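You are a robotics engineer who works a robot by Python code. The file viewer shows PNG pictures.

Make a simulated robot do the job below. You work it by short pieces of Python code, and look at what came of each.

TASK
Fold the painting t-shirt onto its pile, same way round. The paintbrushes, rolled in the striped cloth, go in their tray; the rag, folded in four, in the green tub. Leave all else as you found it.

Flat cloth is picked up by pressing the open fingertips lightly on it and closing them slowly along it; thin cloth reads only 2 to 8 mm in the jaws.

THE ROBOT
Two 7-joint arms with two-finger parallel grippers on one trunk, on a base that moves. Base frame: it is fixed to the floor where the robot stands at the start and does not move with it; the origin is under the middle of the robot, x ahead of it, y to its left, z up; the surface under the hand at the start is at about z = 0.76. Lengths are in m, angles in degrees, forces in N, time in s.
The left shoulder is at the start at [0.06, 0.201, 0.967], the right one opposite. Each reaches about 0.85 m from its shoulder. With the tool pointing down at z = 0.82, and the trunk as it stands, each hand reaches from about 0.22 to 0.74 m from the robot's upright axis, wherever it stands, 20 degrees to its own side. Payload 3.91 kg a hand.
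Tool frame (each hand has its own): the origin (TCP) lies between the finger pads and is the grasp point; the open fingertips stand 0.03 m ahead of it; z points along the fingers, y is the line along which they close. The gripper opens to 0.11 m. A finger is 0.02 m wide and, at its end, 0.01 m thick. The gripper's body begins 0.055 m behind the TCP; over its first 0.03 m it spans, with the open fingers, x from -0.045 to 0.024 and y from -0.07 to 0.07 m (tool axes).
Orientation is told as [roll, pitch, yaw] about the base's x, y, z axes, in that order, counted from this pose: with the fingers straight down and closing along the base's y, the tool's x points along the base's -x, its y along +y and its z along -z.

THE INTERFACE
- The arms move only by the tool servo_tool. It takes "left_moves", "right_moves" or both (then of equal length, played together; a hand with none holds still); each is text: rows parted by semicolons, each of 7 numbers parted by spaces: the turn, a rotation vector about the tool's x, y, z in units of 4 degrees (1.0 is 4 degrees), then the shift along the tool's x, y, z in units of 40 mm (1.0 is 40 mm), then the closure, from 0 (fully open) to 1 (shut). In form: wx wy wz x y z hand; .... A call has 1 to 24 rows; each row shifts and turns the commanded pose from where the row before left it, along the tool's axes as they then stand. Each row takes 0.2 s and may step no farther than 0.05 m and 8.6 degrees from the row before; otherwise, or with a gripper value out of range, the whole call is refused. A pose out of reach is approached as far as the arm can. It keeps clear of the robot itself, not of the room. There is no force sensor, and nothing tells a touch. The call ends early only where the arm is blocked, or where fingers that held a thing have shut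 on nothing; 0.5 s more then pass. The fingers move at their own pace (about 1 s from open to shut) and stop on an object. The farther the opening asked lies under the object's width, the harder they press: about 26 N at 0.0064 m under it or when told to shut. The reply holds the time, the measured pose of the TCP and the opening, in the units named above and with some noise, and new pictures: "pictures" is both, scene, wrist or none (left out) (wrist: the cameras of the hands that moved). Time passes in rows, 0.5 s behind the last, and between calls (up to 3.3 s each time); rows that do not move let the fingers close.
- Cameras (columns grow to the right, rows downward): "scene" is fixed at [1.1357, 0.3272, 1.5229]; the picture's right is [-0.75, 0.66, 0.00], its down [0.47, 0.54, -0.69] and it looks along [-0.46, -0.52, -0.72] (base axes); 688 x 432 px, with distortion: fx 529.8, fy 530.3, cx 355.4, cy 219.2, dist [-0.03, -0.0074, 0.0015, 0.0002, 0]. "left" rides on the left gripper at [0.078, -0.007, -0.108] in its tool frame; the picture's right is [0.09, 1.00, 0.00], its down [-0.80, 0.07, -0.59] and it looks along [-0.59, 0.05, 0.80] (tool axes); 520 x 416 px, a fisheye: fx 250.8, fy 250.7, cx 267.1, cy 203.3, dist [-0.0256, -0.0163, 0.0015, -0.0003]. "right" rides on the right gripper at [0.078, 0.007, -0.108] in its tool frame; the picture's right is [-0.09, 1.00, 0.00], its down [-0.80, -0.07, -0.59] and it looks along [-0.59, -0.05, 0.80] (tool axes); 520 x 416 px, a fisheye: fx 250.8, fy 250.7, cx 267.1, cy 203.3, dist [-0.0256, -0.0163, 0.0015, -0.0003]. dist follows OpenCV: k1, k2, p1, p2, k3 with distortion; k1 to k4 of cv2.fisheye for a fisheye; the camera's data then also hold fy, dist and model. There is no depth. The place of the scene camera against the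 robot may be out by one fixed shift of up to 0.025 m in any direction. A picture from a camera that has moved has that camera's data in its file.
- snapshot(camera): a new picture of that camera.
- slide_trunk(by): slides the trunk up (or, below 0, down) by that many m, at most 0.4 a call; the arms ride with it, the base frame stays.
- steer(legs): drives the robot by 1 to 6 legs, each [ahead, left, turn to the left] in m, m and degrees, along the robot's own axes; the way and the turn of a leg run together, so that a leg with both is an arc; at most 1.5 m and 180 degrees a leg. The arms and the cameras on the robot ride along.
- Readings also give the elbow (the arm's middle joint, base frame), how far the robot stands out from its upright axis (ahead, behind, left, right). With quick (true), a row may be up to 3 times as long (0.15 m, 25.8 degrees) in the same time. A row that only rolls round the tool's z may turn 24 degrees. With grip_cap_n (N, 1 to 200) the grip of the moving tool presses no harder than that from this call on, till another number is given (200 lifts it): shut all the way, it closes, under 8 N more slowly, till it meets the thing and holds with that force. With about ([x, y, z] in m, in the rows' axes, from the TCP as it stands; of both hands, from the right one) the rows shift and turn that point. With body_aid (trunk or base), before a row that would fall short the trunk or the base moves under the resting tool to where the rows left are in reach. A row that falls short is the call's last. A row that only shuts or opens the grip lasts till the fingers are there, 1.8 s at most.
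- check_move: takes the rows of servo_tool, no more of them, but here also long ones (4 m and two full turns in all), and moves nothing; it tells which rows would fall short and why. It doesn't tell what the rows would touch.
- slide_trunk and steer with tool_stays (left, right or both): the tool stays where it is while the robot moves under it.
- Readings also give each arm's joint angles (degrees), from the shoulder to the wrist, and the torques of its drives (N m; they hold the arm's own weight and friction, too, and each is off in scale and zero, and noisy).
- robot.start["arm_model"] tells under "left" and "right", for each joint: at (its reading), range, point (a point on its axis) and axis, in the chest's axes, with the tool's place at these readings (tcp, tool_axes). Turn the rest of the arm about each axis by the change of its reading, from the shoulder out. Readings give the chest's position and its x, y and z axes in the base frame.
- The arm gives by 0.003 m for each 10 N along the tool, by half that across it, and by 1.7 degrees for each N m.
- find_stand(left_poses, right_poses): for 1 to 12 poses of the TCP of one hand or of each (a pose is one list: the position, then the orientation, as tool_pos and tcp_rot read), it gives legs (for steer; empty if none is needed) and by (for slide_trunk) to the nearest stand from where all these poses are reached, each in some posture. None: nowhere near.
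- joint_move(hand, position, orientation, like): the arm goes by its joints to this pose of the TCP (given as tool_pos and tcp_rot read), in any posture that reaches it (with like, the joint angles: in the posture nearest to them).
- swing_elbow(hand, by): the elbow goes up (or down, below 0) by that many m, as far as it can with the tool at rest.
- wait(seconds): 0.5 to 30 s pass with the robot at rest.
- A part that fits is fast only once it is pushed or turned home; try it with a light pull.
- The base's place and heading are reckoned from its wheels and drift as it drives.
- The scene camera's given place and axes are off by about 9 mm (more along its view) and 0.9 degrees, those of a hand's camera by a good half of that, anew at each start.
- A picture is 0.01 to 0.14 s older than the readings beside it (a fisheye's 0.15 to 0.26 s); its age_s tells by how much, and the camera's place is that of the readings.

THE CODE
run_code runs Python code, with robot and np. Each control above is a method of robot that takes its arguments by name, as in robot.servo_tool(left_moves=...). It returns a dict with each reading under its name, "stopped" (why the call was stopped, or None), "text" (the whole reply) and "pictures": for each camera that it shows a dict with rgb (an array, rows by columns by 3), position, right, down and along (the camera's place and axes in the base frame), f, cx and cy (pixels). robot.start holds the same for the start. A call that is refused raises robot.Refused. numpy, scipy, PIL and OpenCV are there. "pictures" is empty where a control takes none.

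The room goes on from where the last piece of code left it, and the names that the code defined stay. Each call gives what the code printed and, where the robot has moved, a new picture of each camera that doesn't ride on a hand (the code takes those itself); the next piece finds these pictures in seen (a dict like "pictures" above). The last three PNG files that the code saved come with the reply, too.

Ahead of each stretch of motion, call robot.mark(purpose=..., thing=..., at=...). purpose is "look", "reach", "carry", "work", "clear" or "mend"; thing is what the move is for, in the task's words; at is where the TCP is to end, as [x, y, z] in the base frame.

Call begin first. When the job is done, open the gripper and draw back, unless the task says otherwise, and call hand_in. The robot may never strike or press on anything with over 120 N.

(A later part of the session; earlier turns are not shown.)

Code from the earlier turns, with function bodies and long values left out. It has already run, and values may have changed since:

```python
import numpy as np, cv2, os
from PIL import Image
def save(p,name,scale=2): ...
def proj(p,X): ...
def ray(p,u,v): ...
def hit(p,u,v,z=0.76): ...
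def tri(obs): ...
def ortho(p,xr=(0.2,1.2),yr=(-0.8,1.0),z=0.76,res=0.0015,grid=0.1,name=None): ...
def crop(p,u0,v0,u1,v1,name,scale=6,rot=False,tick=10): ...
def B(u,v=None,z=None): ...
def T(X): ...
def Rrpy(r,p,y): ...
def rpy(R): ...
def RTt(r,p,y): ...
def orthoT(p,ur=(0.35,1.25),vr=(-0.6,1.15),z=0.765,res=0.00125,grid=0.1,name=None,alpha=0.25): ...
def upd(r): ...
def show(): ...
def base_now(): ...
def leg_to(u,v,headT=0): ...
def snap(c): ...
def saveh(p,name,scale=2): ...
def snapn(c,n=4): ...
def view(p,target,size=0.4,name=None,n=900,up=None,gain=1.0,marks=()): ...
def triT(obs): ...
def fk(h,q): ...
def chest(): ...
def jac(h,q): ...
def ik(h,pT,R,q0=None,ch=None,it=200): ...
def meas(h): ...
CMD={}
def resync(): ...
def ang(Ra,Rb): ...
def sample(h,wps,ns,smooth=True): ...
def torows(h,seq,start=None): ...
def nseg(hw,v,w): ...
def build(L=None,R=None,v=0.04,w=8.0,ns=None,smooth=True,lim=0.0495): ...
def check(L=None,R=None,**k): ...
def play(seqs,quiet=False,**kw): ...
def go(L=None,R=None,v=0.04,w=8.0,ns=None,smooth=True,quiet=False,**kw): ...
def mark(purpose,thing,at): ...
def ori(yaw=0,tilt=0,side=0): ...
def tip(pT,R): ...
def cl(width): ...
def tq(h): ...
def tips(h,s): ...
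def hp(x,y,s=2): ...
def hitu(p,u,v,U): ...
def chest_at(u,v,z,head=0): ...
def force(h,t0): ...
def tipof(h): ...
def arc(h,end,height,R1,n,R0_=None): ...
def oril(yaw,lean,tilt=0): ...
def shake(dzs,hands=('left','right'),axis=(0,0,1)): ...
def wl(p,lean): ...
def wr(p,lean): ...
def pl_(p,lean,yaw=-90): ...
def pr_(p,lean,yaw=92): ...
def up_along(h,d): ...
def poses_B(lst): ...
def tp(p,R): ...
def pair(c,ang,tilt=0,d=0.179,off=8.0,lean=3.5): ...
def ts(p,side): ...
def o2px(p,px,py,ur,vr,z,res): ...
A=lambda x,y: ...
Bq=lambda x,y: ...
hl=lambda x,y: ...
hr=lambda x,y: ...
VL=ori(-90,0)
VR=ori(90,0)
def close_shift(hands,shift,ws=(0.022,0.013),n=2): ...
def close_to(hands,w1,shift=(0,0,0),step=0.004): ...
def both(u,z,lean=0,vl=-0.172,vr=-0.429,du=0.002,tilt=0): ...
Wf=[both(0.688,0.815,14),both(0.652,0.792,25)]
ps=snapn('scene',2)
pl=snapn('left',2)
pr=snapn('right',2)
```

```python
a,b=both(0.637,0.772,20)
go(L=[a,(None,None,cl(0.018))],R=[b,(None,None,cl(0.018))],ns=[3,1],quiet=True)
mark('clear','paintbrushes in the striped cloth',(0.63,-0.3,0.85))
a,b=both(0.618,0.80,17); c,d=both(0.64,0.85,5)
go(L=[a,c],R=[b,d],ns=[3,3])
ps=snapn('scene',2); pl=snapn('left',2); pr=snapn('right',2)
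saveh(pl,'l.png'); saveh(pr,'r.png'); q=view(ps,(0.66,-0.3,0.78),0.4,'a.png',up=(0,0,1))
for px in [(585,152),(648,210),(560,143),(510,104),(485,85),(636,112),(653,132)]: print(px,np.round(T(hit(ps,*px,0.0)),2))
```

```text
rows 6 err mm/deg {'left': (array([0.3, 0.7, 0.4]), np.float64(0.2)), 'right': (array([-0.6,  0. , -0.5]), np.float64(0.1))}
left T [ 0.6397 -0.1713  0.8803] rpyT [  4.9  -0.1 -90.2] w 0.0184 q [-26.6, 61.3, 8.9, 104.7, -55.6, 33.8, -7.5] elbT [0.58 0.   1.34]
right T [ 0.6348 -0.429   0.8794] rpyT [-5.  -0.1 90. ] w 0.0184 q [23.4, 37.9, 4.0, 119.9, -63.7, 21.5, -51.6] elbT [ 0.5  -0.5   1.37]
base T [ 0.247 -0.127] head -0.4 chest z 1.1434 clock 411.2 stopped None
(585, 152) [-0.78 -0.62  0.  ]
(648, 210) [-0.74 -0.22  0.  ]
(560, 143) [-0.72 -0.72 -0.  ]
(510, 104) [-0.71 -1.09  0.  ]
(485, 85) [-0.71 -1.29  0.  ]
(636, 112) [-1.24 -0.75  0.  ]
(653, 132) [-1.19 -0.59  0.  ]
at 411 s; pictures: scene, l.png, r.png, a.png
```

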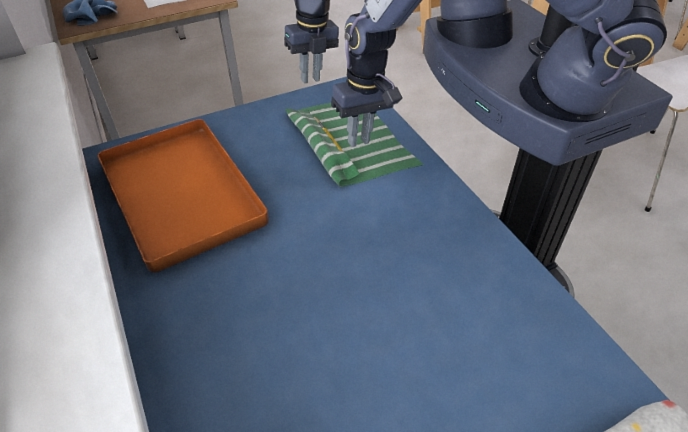

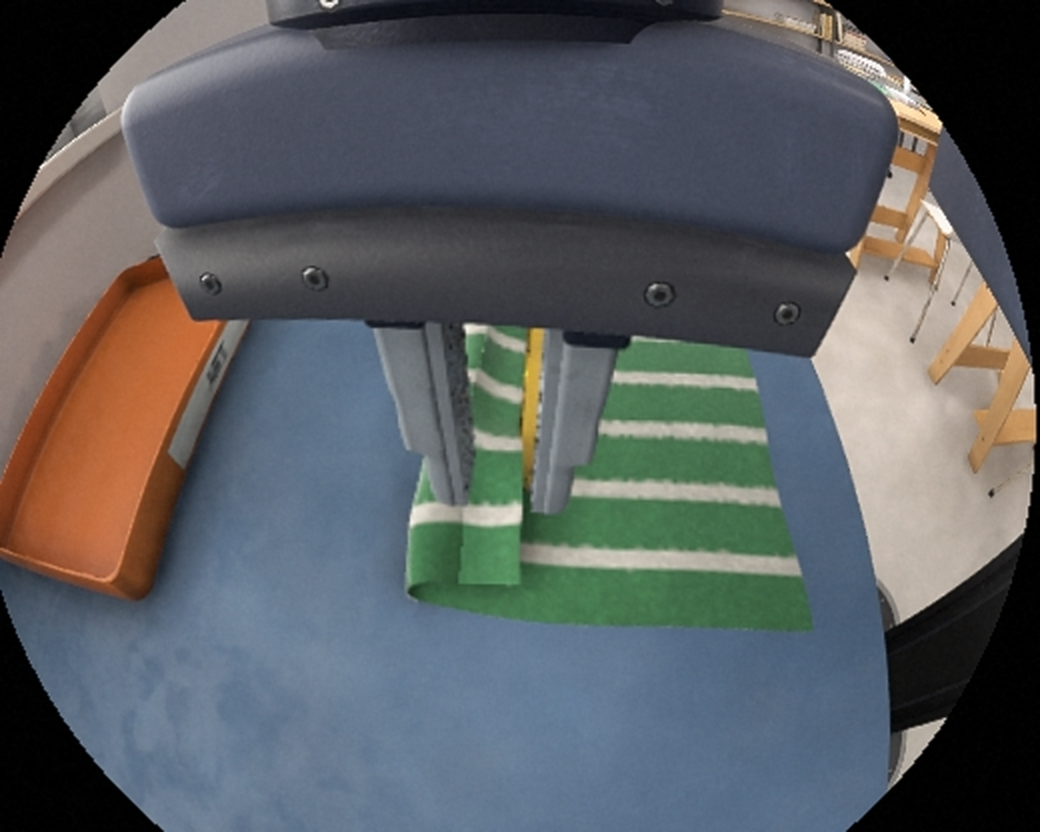

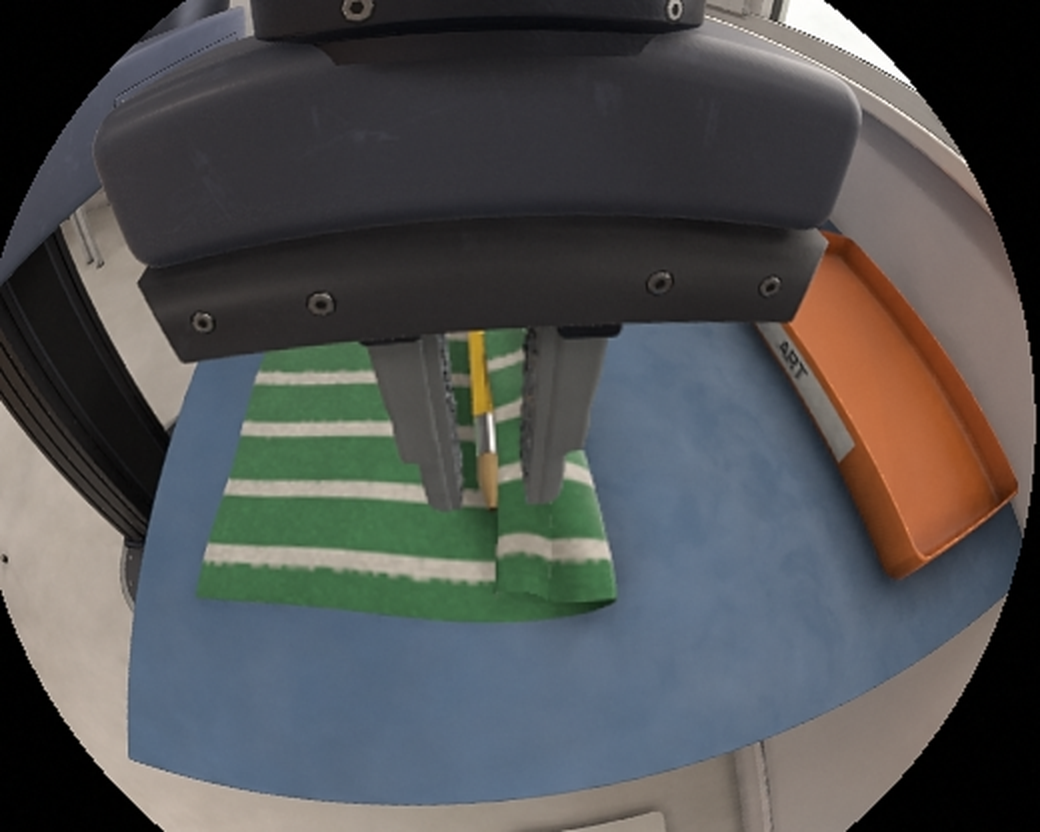

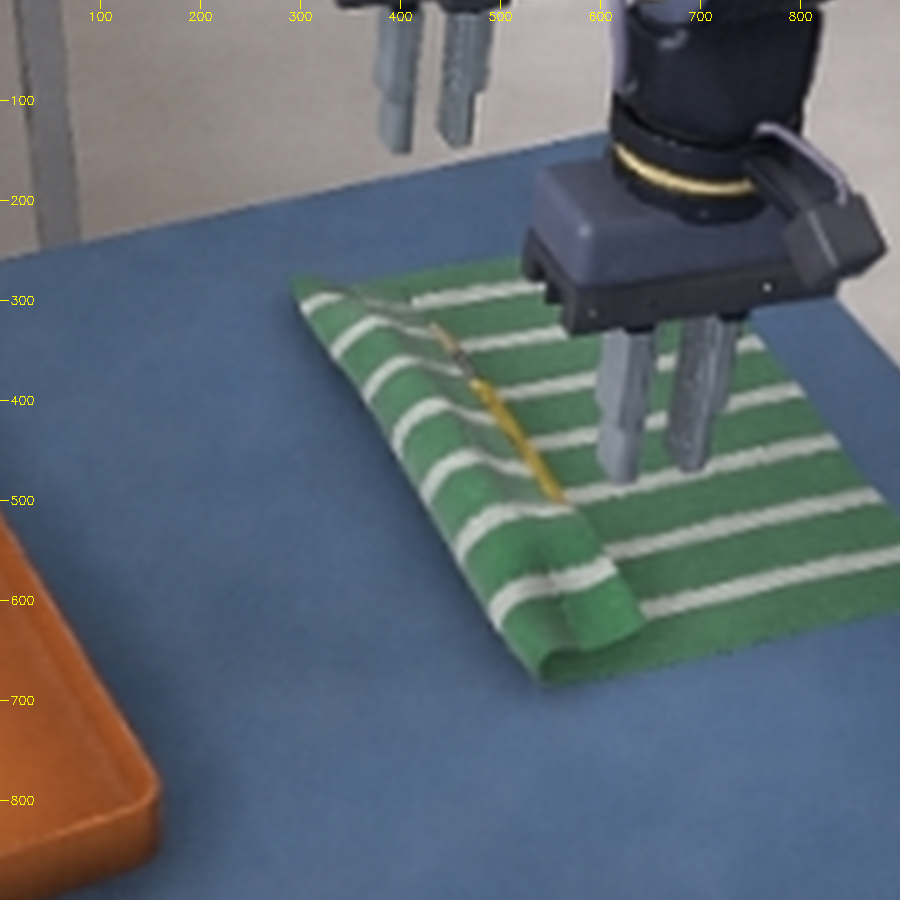

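```python
pl=snapn('left',4); pr=snapn('right',4); ps=snapn('scene',6)
q1=view(pl,(0.67,-0.2,0.77),0.18,'a.png',up=(0,-1,1),gain=1.5)
q2=view(pr,(0.67,-0.4,0.77),0.18,'b.png',up=(0,1,1),gain=1.5)
q3=view(ps,(0.66,-0.3,0.775),0.27,'c.png',up=(0,0,1),gain=1.5)
```

```text
at 411 s; pictures: a.png, b.png, c.png
```

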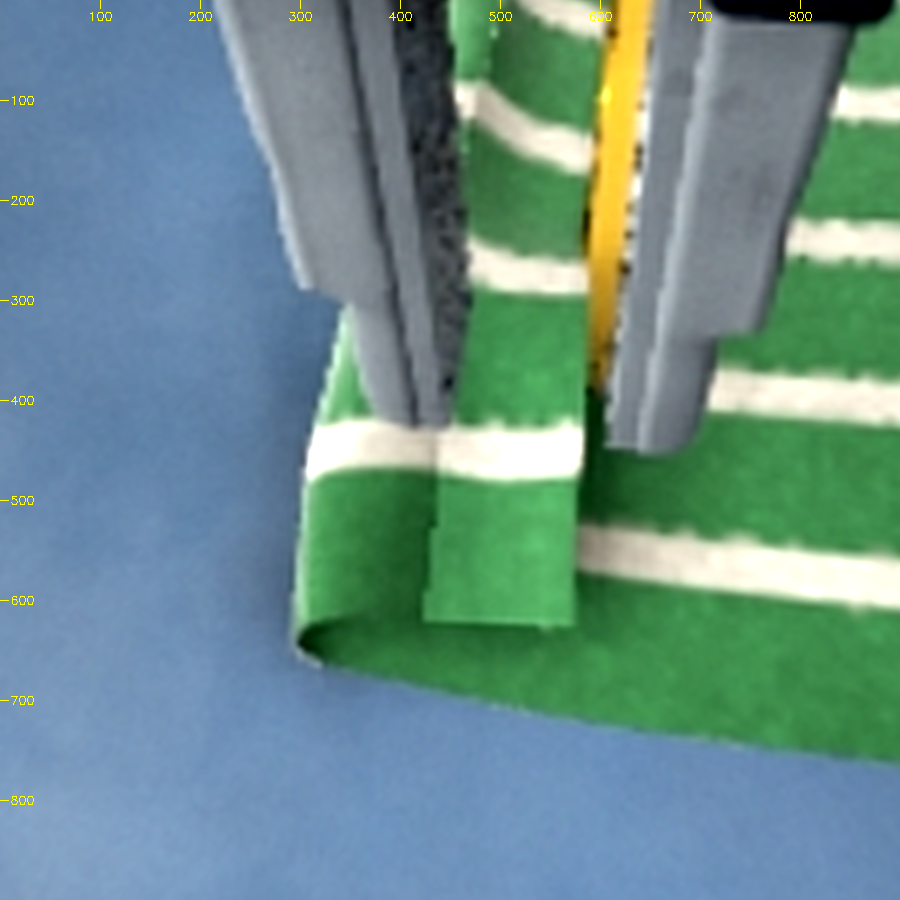

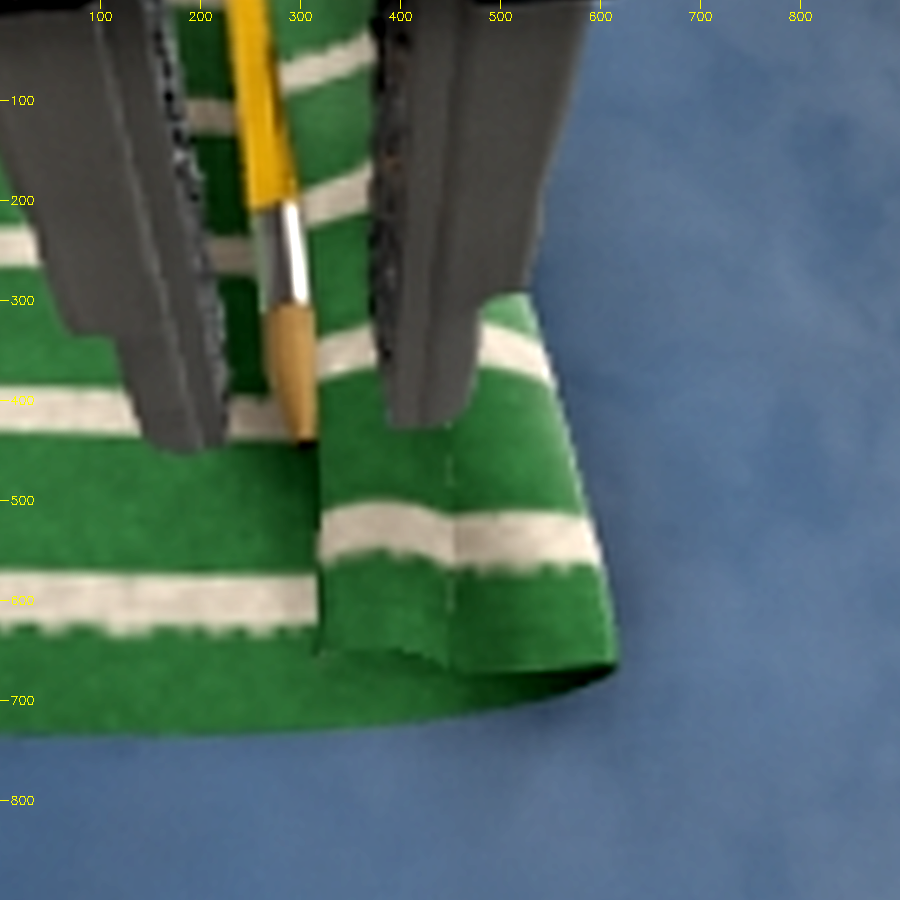

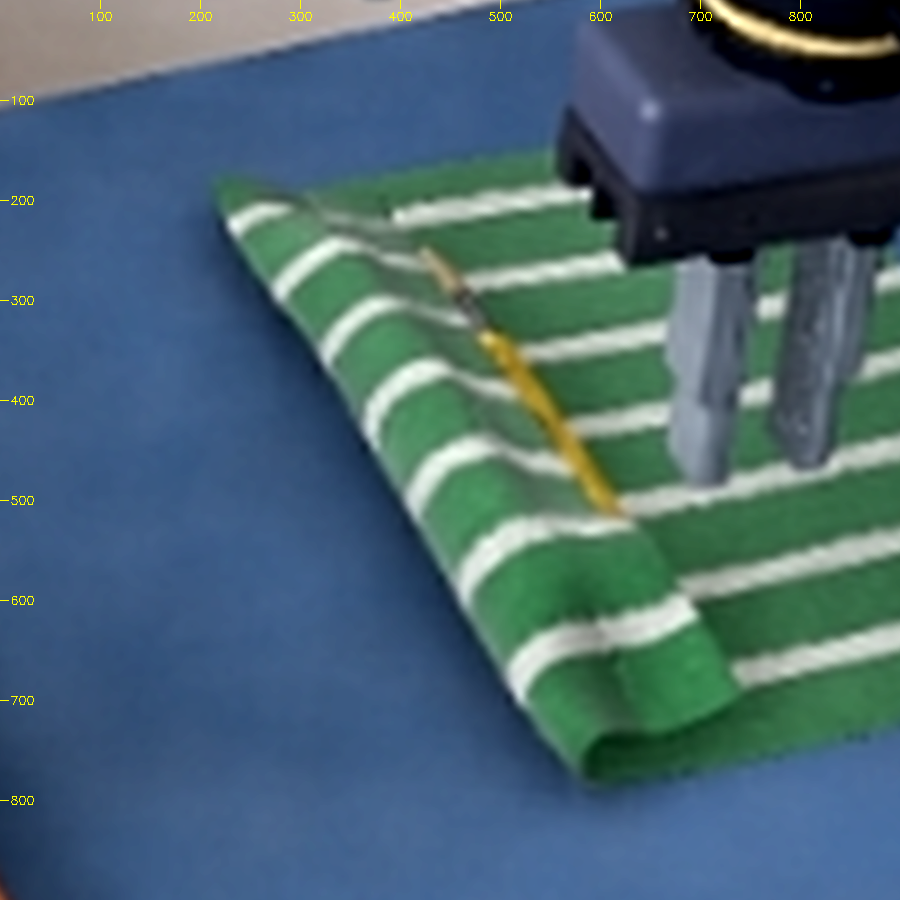

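```python
orthoT(ps,(0.45,0.75),(-0.52,-0.12),z=0.762,res=0.0003,grid=0.05,name='o.png',alpha=0.15)
print(T(ps['position']))
orthoT(pl,(0.45,0.75),(-0.36,-0.12),z=0.762,res=0.0004,grid=0.05,name='a.png',alpha=0.15)
orthoT(pr,(0.45,0.75),(-0.50,-0.26),z=0.762,res=0.0004,grid=0.05,name='b.png',alpha=0.15);
```

```text
[1.02073451 0.59579812 1.5229    ]
at 411 s; pictures: o.png, a.png, b.png
```

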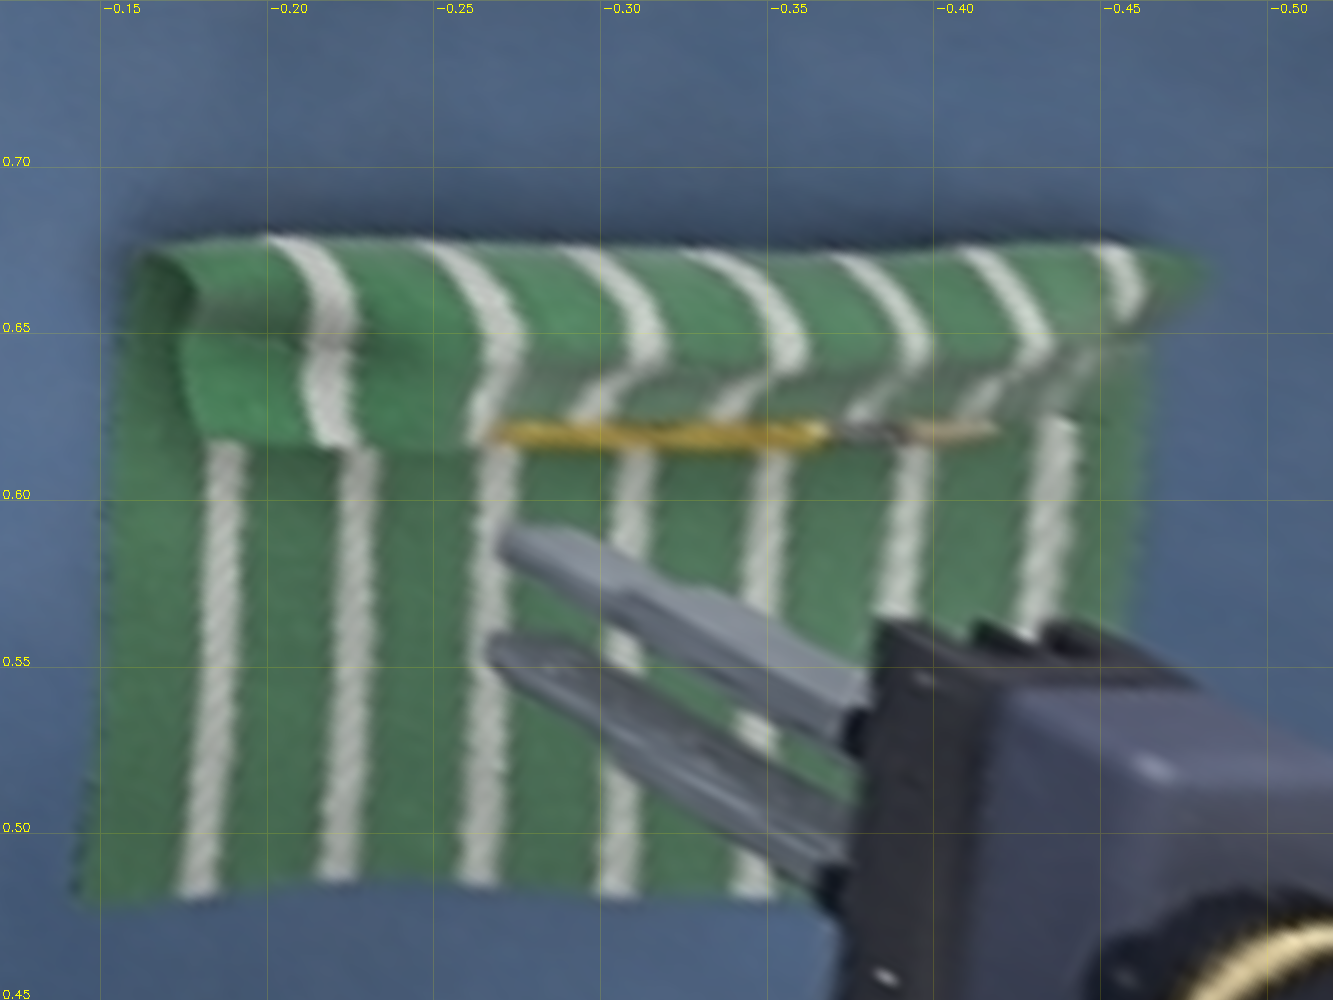

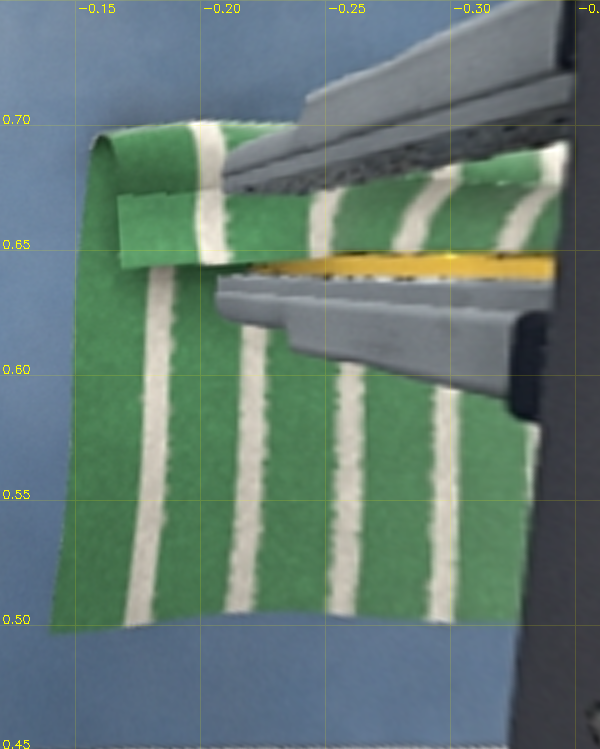

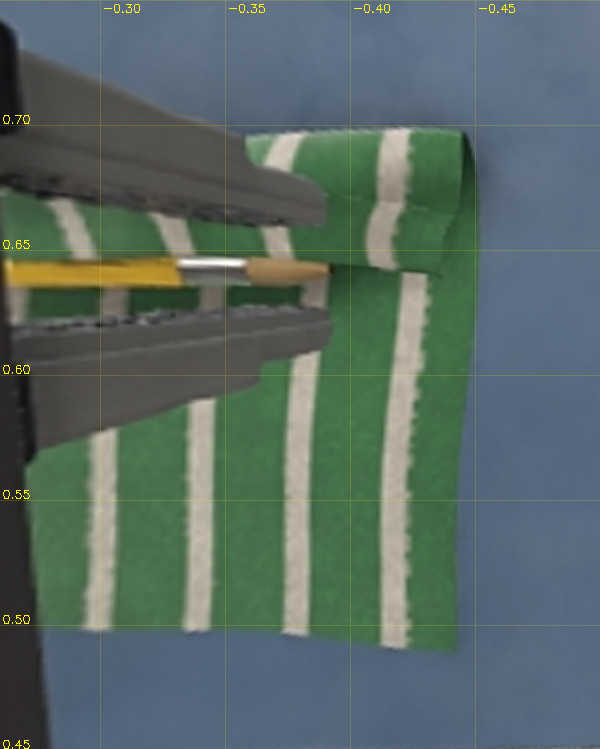

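```python
mark('work','paintbrushes in the striped cloth',CMD['right'][0])
upd(robot.steer(legs=[leg_to(0.135,-0.127,0),[0,-0.155,0]],tool_stays='both')); resync(); show()
pl=snapn('left',2); pr=snapn('right',2)
orthoT(pl,(0.45,0.75),(-0.36,-0.12),z=0.762,res=0.0004,grid=0.05,name='a.png',alpha=0.15)
orthoT(pr,(0.45,0.75),(-0.50,-0.26),z=0.762,res=0.0004,grid=0.05,name='b.png',alpha=0.15);
```

```text
left T [ 0.6405 -0.1706  0.8799] rpyT [  4.9  -0.2 -90.1] w 0.0184 q [-0.1, 56.4, 11.4, 96.1, -53.8, 37.9, -38.4] elbT [ 0.48 -0.02  1.32]
right T [ 0.6358 -0.4279  0.8793] rpyT [-5.  -0.1 90.1] w 0.0184 q [2.8, 54.2, 10.1, 98.3, -53.7, 35.9, -41.7] elbT [ 0.47 -0.57  1.32]
base T [ 0.136 -0.286] head 0.1 chest z 1.144 clock 417.6 stopped None
at 418 s; pictures: scene, a.png, b.png
```

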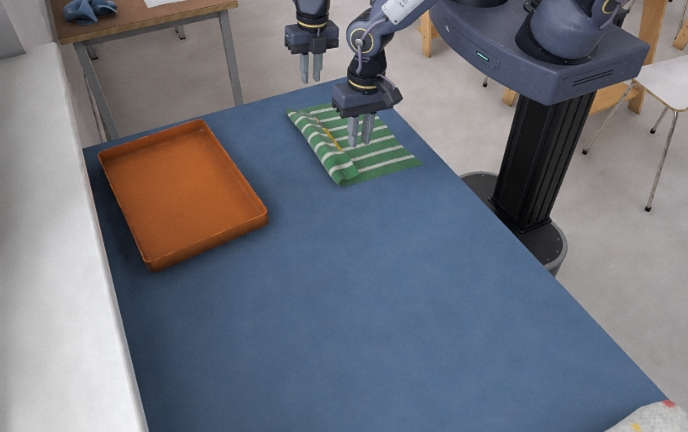

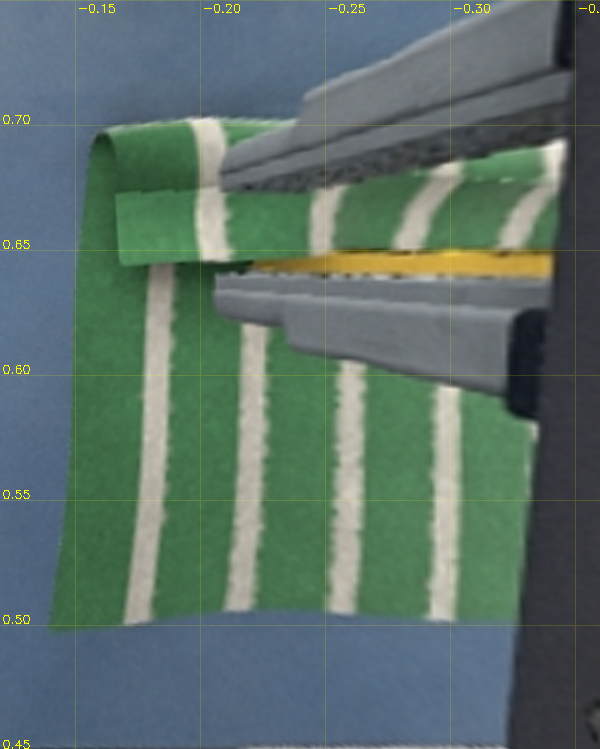

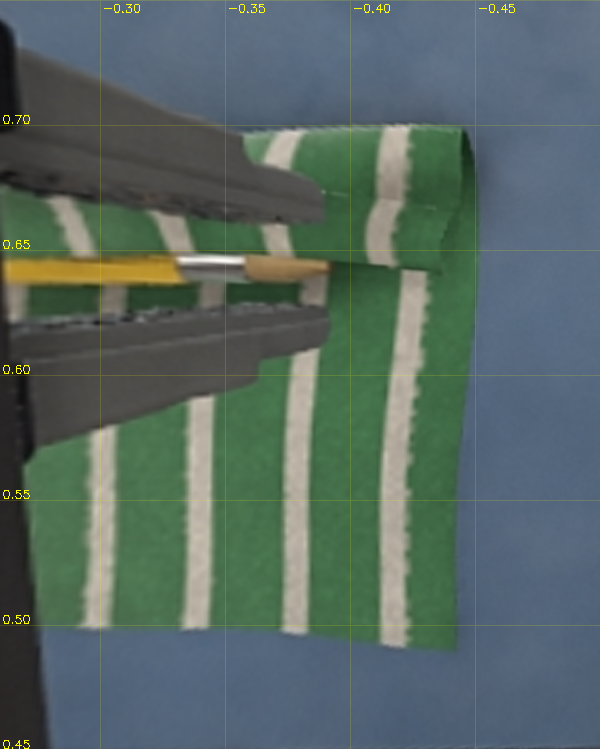

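```python
def sw(uc,zl,zr,lean=30,tilt=12,vl=-0.237,vr=-0.363):
    du=0.01*np.cos(np.radians(lean)); dz=0.01*np.sin(np.radians(lean))+0.002
    return tp((uc+du,vl,zl+dz),oril(-90,lean,tilt)),tp((uc+du-0.002,vr,zr+dz),oril(90,lean,tilt))
Ws=[sw(0.69,0.82,0.816),sw(0.69,0.7975,0.7925),sw(0.672,0.796,0.7905),sw(0.652,0.787,0.783)]
Lw=[w[0]+(1.0,) for w in Ws]; Rw=[w[1]+(1.0,) for w in Ws]
r=check(L=Lw,R=Rw)
if 'every row' in r['text']:
    mark('work','paintbrushes in the striped cloth',Rw[-1][0])
    go(L=Lw,R=Rw,ns=[6,2,2,3])
    ps=snapn('scene',3); pl=snapn('left',2); pr=snapn('right',2)
    q1=view(pl,(0.66,-0.21,0.78),0.18,'a.png',up=(0,-1,1),gain=1.4)
    q2=view(pr,(0.66,-0.39,0.78),0.18,'b.png',up=(0,1,1),gain=1.4)
    q3=view(ps,(0.66,-0.3,0.775),0.27,'c.png',up=(0,0,1),gain=1.5)
```

```text
rows [4, 1, 1, 1] | every row is in reach
rows 13 err mm/deg {'left': (array([-0.3,  0.5, -0.2]), np.float64(0.1)), 'right': (array([ 0.3, -0.4, -0.1]), np.float64(0.2))}
left T [ 0.6457 -0.2302  0.8192] rpyT [ 30.6 -10.5 -96.1] w 0.0 q [-30.2, 71.7, -26.2, 106.4, -18.5, -22.4, -52.7] elbT [ 0.48 -0.2   1.3 ]
right T [ 0.6443 -0.3697  0.8153] rpyT [-30.5 -10.6  96.1] w 0.0 q [-37.7, 78.6, -41.9, 107.8, -37.9, -33.2, -25.1] elbT [ 0.46 -0.32  1.28]
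base T [ 0.136 -0.286] head 0.1 chest z 1.1431 clock 421.8 stopped None
at 422 s; pictures: scene, a.png, b.png, c.png
```

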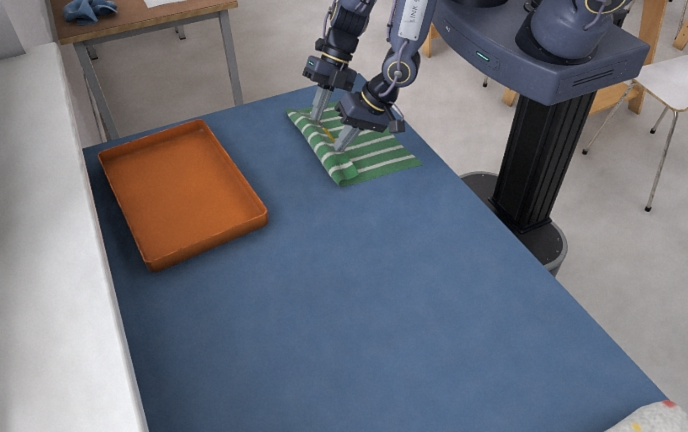

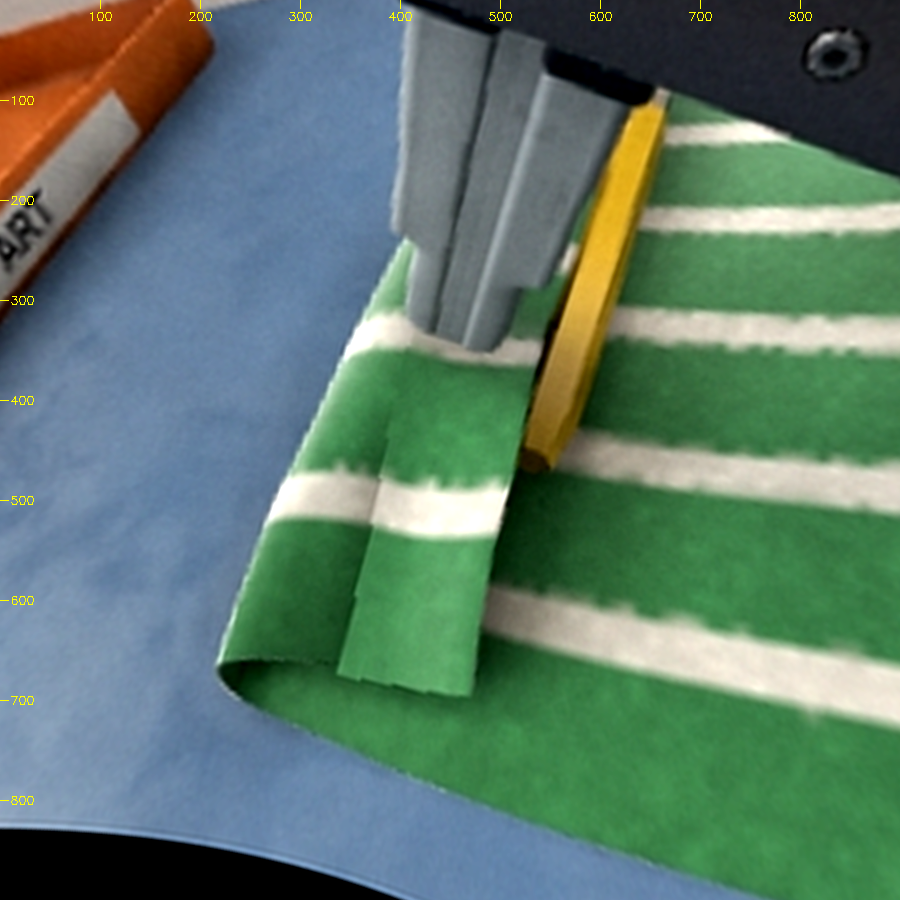

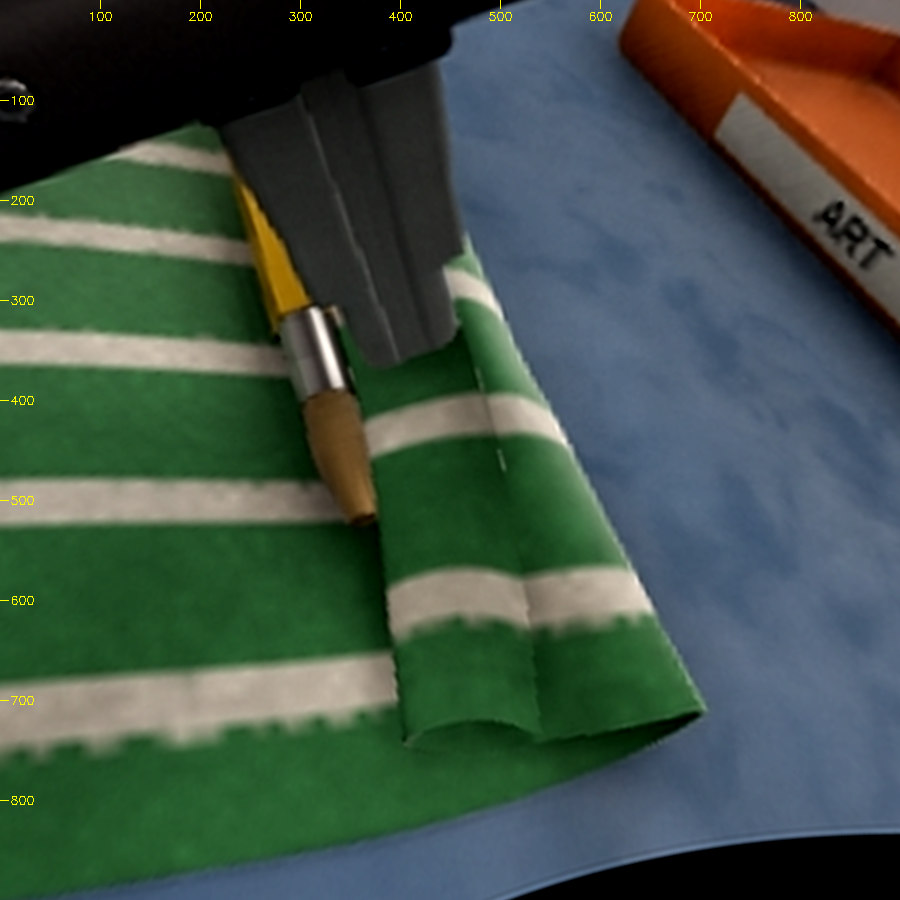

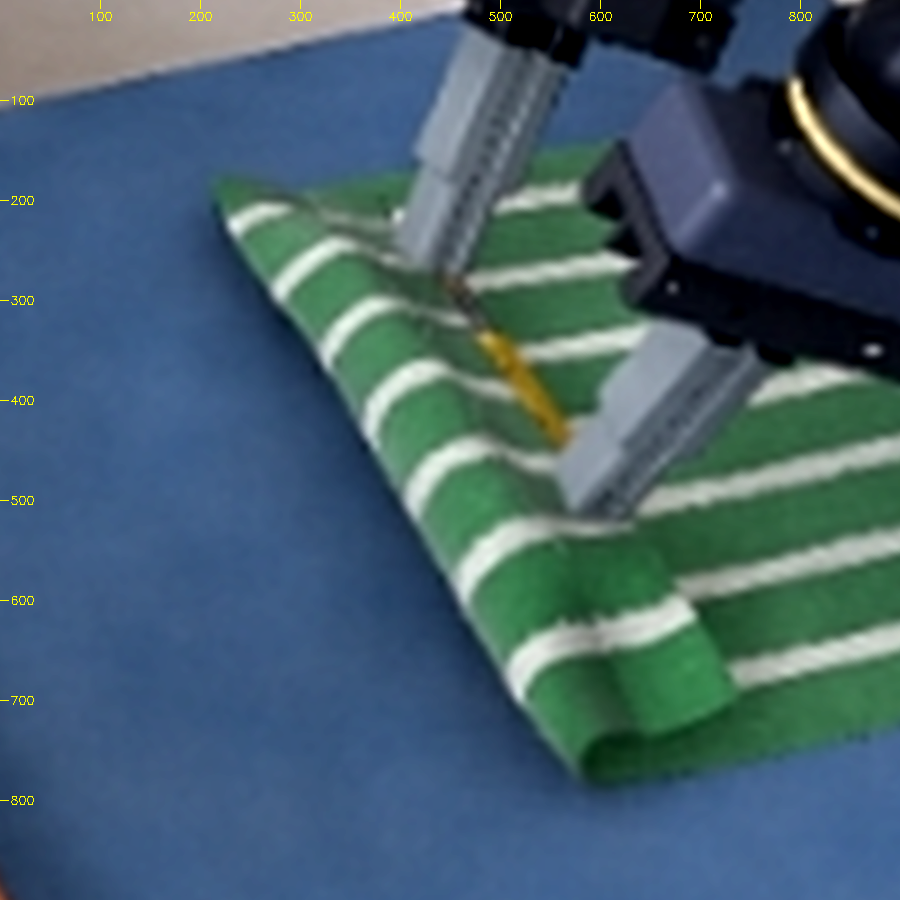

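```python
Ws=[sw(0.675,0.80,0.797),sw(0.686,0.791,0.788),sw(0.668,0.789,0.7862),sw(0.650,0.7815,0.780)]
Lw=[w[0] for w in Ws]; Rw=[w[1] for w in Ws]
mark('mend','paintbrushes in the striped cloth',Rw[-1][0])
go(L=Lw,R=Rw,ns=[2,2,3,3])
ps=snapn('scene',3); pl=snapn('left',2); pr=snapn('right',2)
q1=view(pl,(0.66,-0.21,0.78),0.18,'a.png',up=(0,-1,1),gain=1.4)
q2=view(pr,(0.66,-0.39,0.78),0.18,'b.png',up=(0,1,1),gain=1.4)
q3=view(ps,(0.66,-0.3,0.775),0.27,'c.png',up=(0,0,1),gain=1.5)
```

```text
rows 10 err mm/deg {'left': (array([-0.2,  0.9,  0.3]), np.float64(0.1)), 'right': (array([ 0.4, -0.4,  0.5]), np.float64(0.2))}
left T [ 0.6438 -0.2299  0.8142] rpyT [ 30.6 -10.5 -96.1] w 0.0 q [-29.5, 72.3, -25.7, 106.3, -17.1, -23.1, -54.4] elbT [ 0.48 -0.2   1.29]
right T [ 0.6424 -0.3696  0.8129] rpyT [-30.6 -10.6  96.1] w 0.0 q [-38.3, 79.7, -42.6, 107.9, -37.5, -34.1, -24.5] elbT [ 0.46 -0.31  1.27]
base T [ 0.136 -0.286] head 0.1 chest z 1.1435 clock 424.2 stopped None
at 424 s; pictures: scene, a.png, b.png, c.png
```

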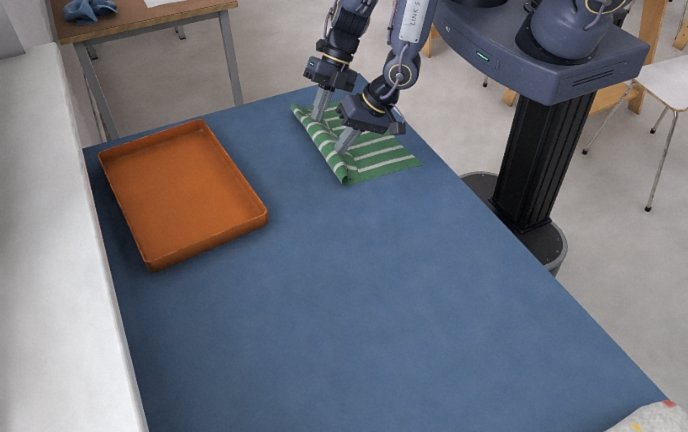

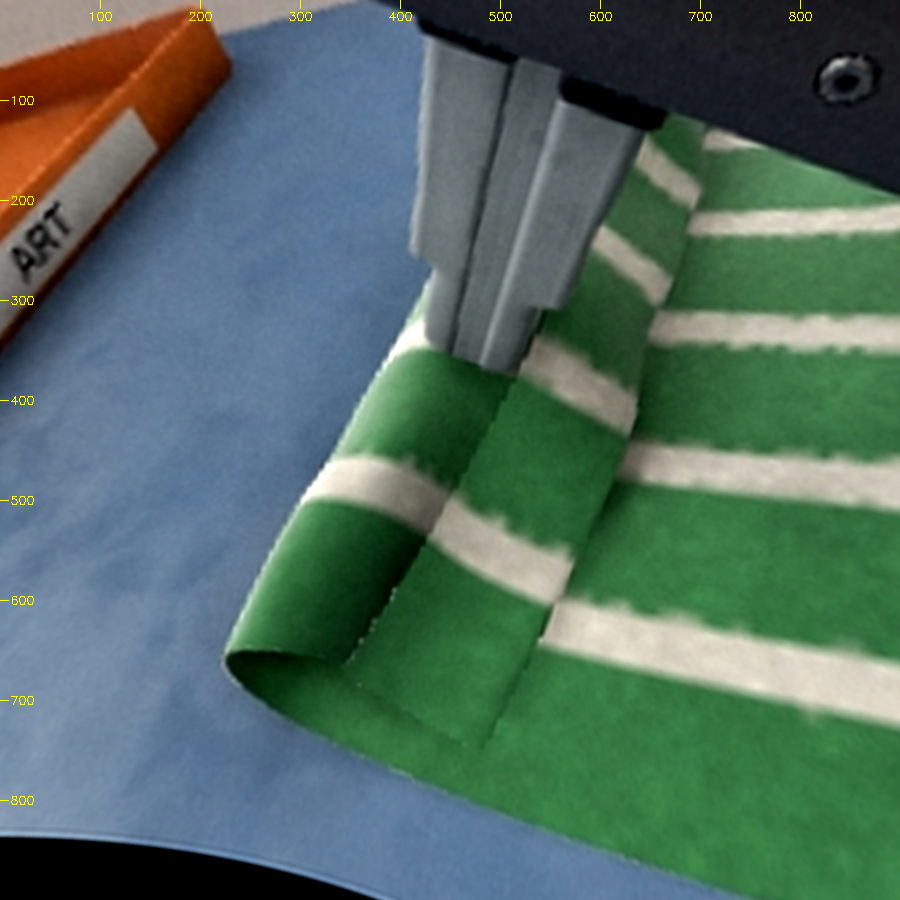

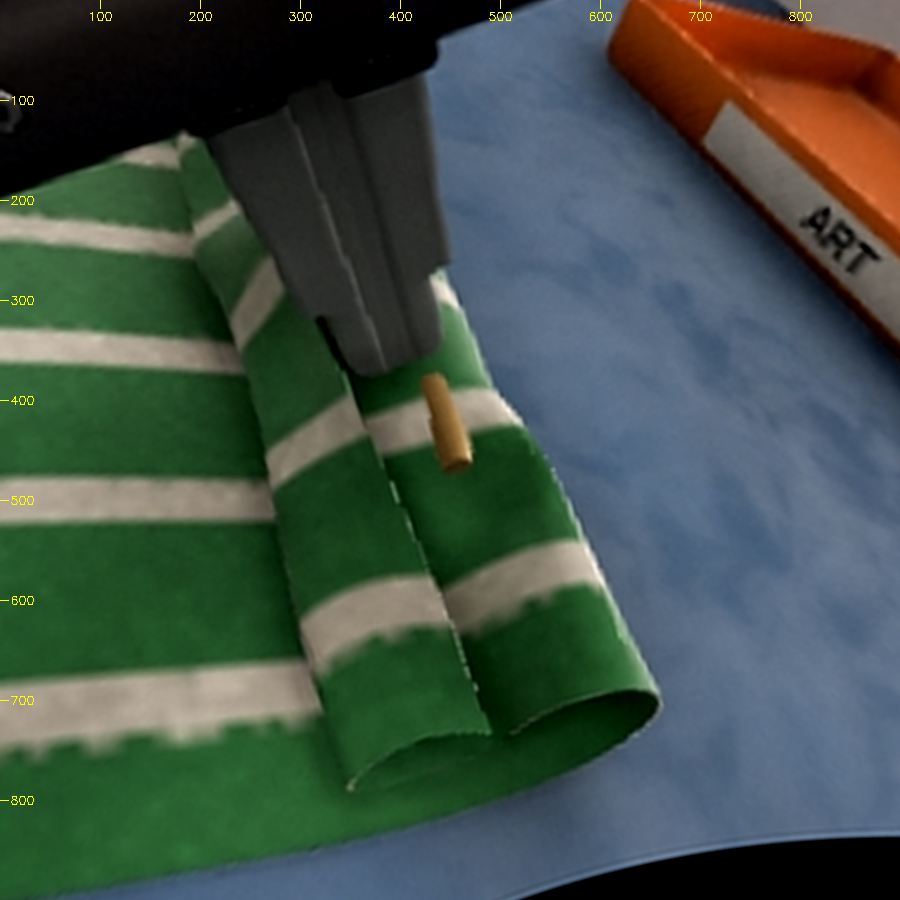

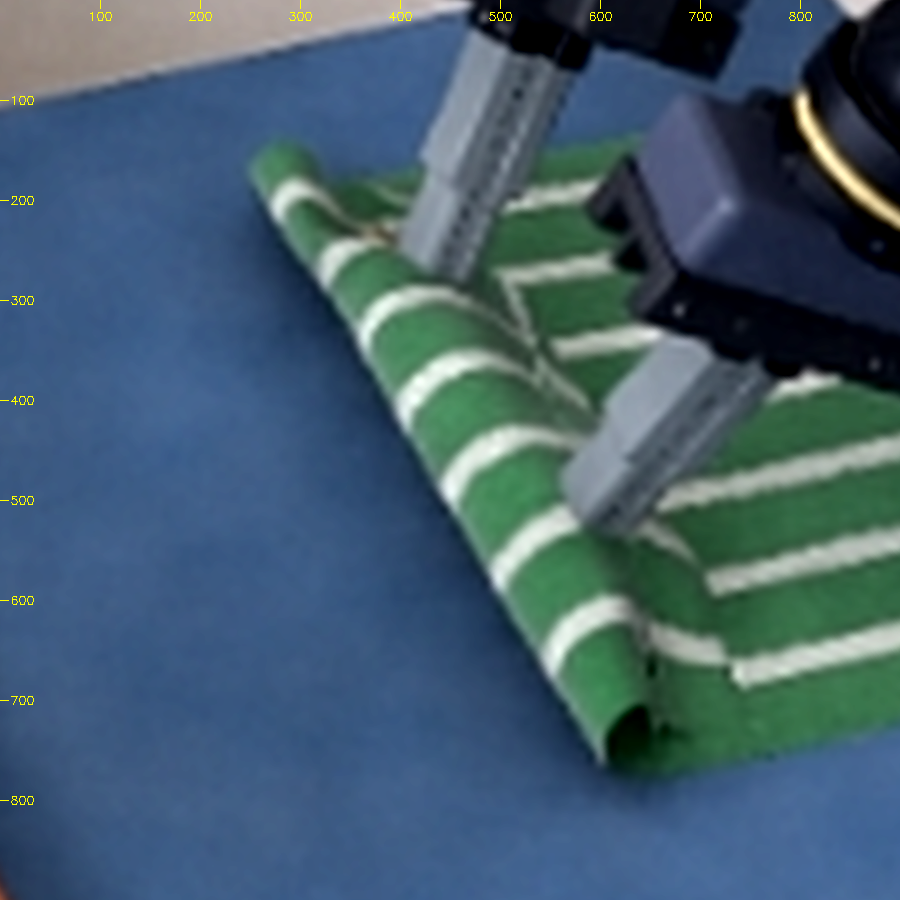

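```python
w0=0.05
gL=np.array([0.501-0.006+w0/2,-0.168,0.7592]); gR=np.array([0.491-0.006+w0/2,-0.416,0.7592])
a,b=sw(0.648,0.812,0.811,lean=26)
Lw=[a,tp((0.57,-0.19,0.825),oril(-90,8,4))+(cl(w0),),tp(gL+[0,0,0.035],VL)+(cl(w0),)]
Rw=[b,tp((0.565,-0.40,0.825),oril(90,8,4))+(cl(w0),),tp(gR+[0,0,0.035],VR)+(cl(w0),)]
r=check(L=Lw,R=Rw)
if 'every row' in r['text']:
    mark('reach','striped cloth',tip(gR,VR))
    go(L=Lw,R=Rw,ns=[2,4,4])
    ps=snapn('scene',3); pl=snapn('left',2); pr=snapn('right',2)
    orthoT(pl,(0.44,0.75),(-0.36,-0.10),z=0.762,res=0.0004,grid=0.05,name='a.png',alpha=0.15)
    orthoT(pr,(0.44,0.75),(-0.50,-0.24),z=0.762,res=0.0004,grid=0.05,name='b.png',alpha=0.15)
    q3=view(ps,(0.66,-0.3,0.775),0.27,'c.png',up=(0,0,1),gain=1.5)
```

```text
rows [1, 3, 2] | every row is in reach
rows 10 err mm/deg {'left': (array([ 0.5,  0.7, -0.7]), np.float64(0.2)), 'right': (array([-0. , -0.1,  0. ]), np.float64(0.1))}
left T [ 0.5205 -0.1673  0.8235] rpyT [  0.1   0.1 -89.8] w 0.0506 q [-22.8, 61.2, -17.7, 115.0, -24.0, 10.4, -52.4] elbT [ 0.47 -0.13  1.34]
right T [ 0.51   -0.4161  0.8242] rpyT [ 0.1  0.  90.1] w 0.0499 q [-7.9, 57.8, -3.5, 117.6, -68.6, 18.3, -16.4] elbT [ 0.48 -0.51  1.33]
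base T [ 0.136 -0.286] head 0.1 chest z 1.1435 clock 427.5 stopped None
at 428 s; pictures: scene, a.png, b.png, c.png
```

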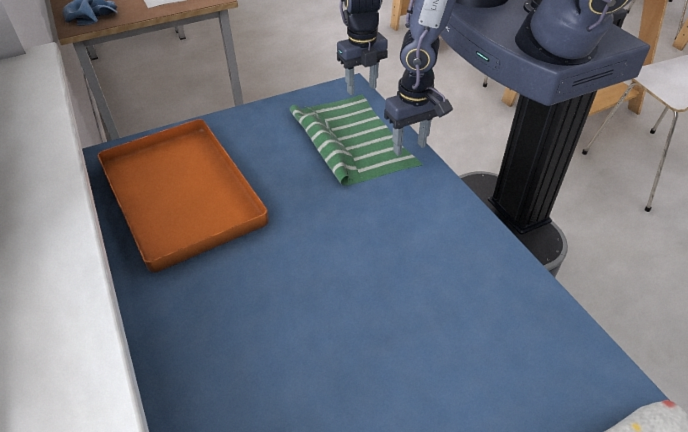

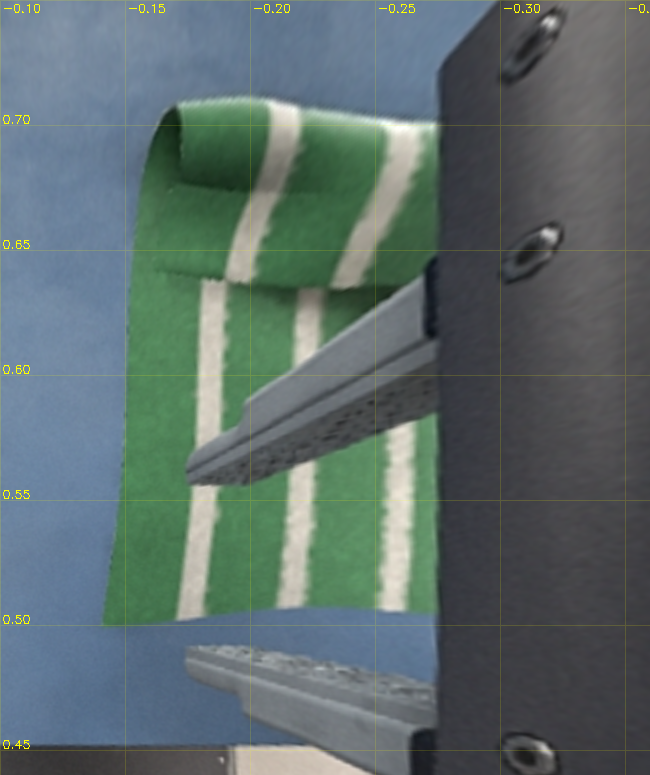

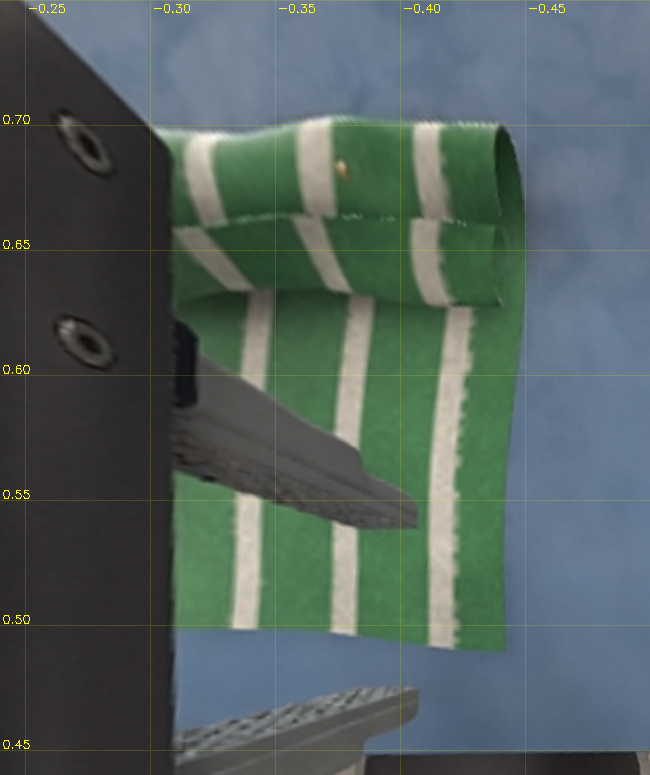

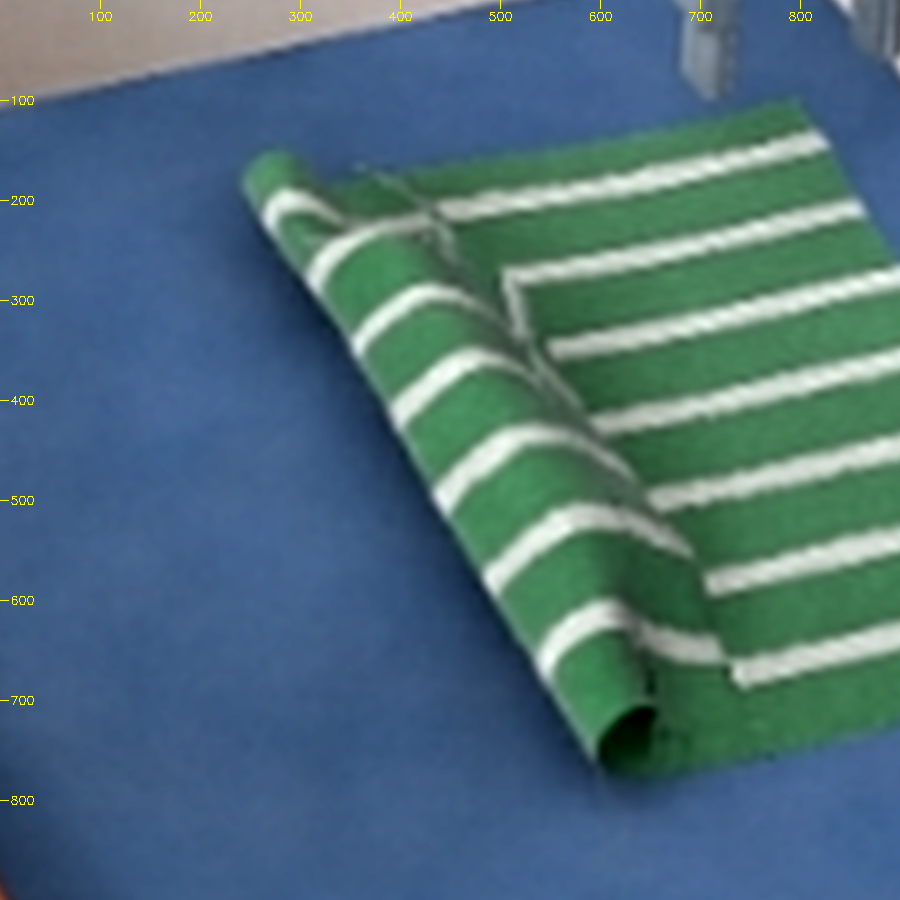

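```python
gL[0]=0.503-0.006+w0/2
go(L=[tp(gL,VL)],R=[tp(gR,VR)],ns=[3],quiet=True)
close_to(['left','right'],0.026,shift=(0.009,0,0))
pl=snap('left'); pr=snap('right')
im=np.concatenate([pl['rgb'][::-1,::-1],pr['rgb'][::-1,::-1]],1); Image.fromarray(im).resize((1664,666),Image.LANCZOS).save('lr0.png')
close_shift(['left','right'],(0.007,0,0),ws=(0.019,0.013))
print(tipof('left'),tipof('right'))
pl=snap('left'); pr=snap('right')
im=np.concatenate([pl['rgb'][::-1,::-1],pr['rgb'][::-1,::-1]],1); Image.fromarray(im).resize((1664,666),Image.LANCZOS).save('lr.png')
```

```text
widths 0.0258 0.025
widths 0.0075 0.005
[ 0.538  -0.168   0.7595] [ 0.526  -0.416   0.7595]
at 436 s; pictures: scene, lr0.png, lr.png
```

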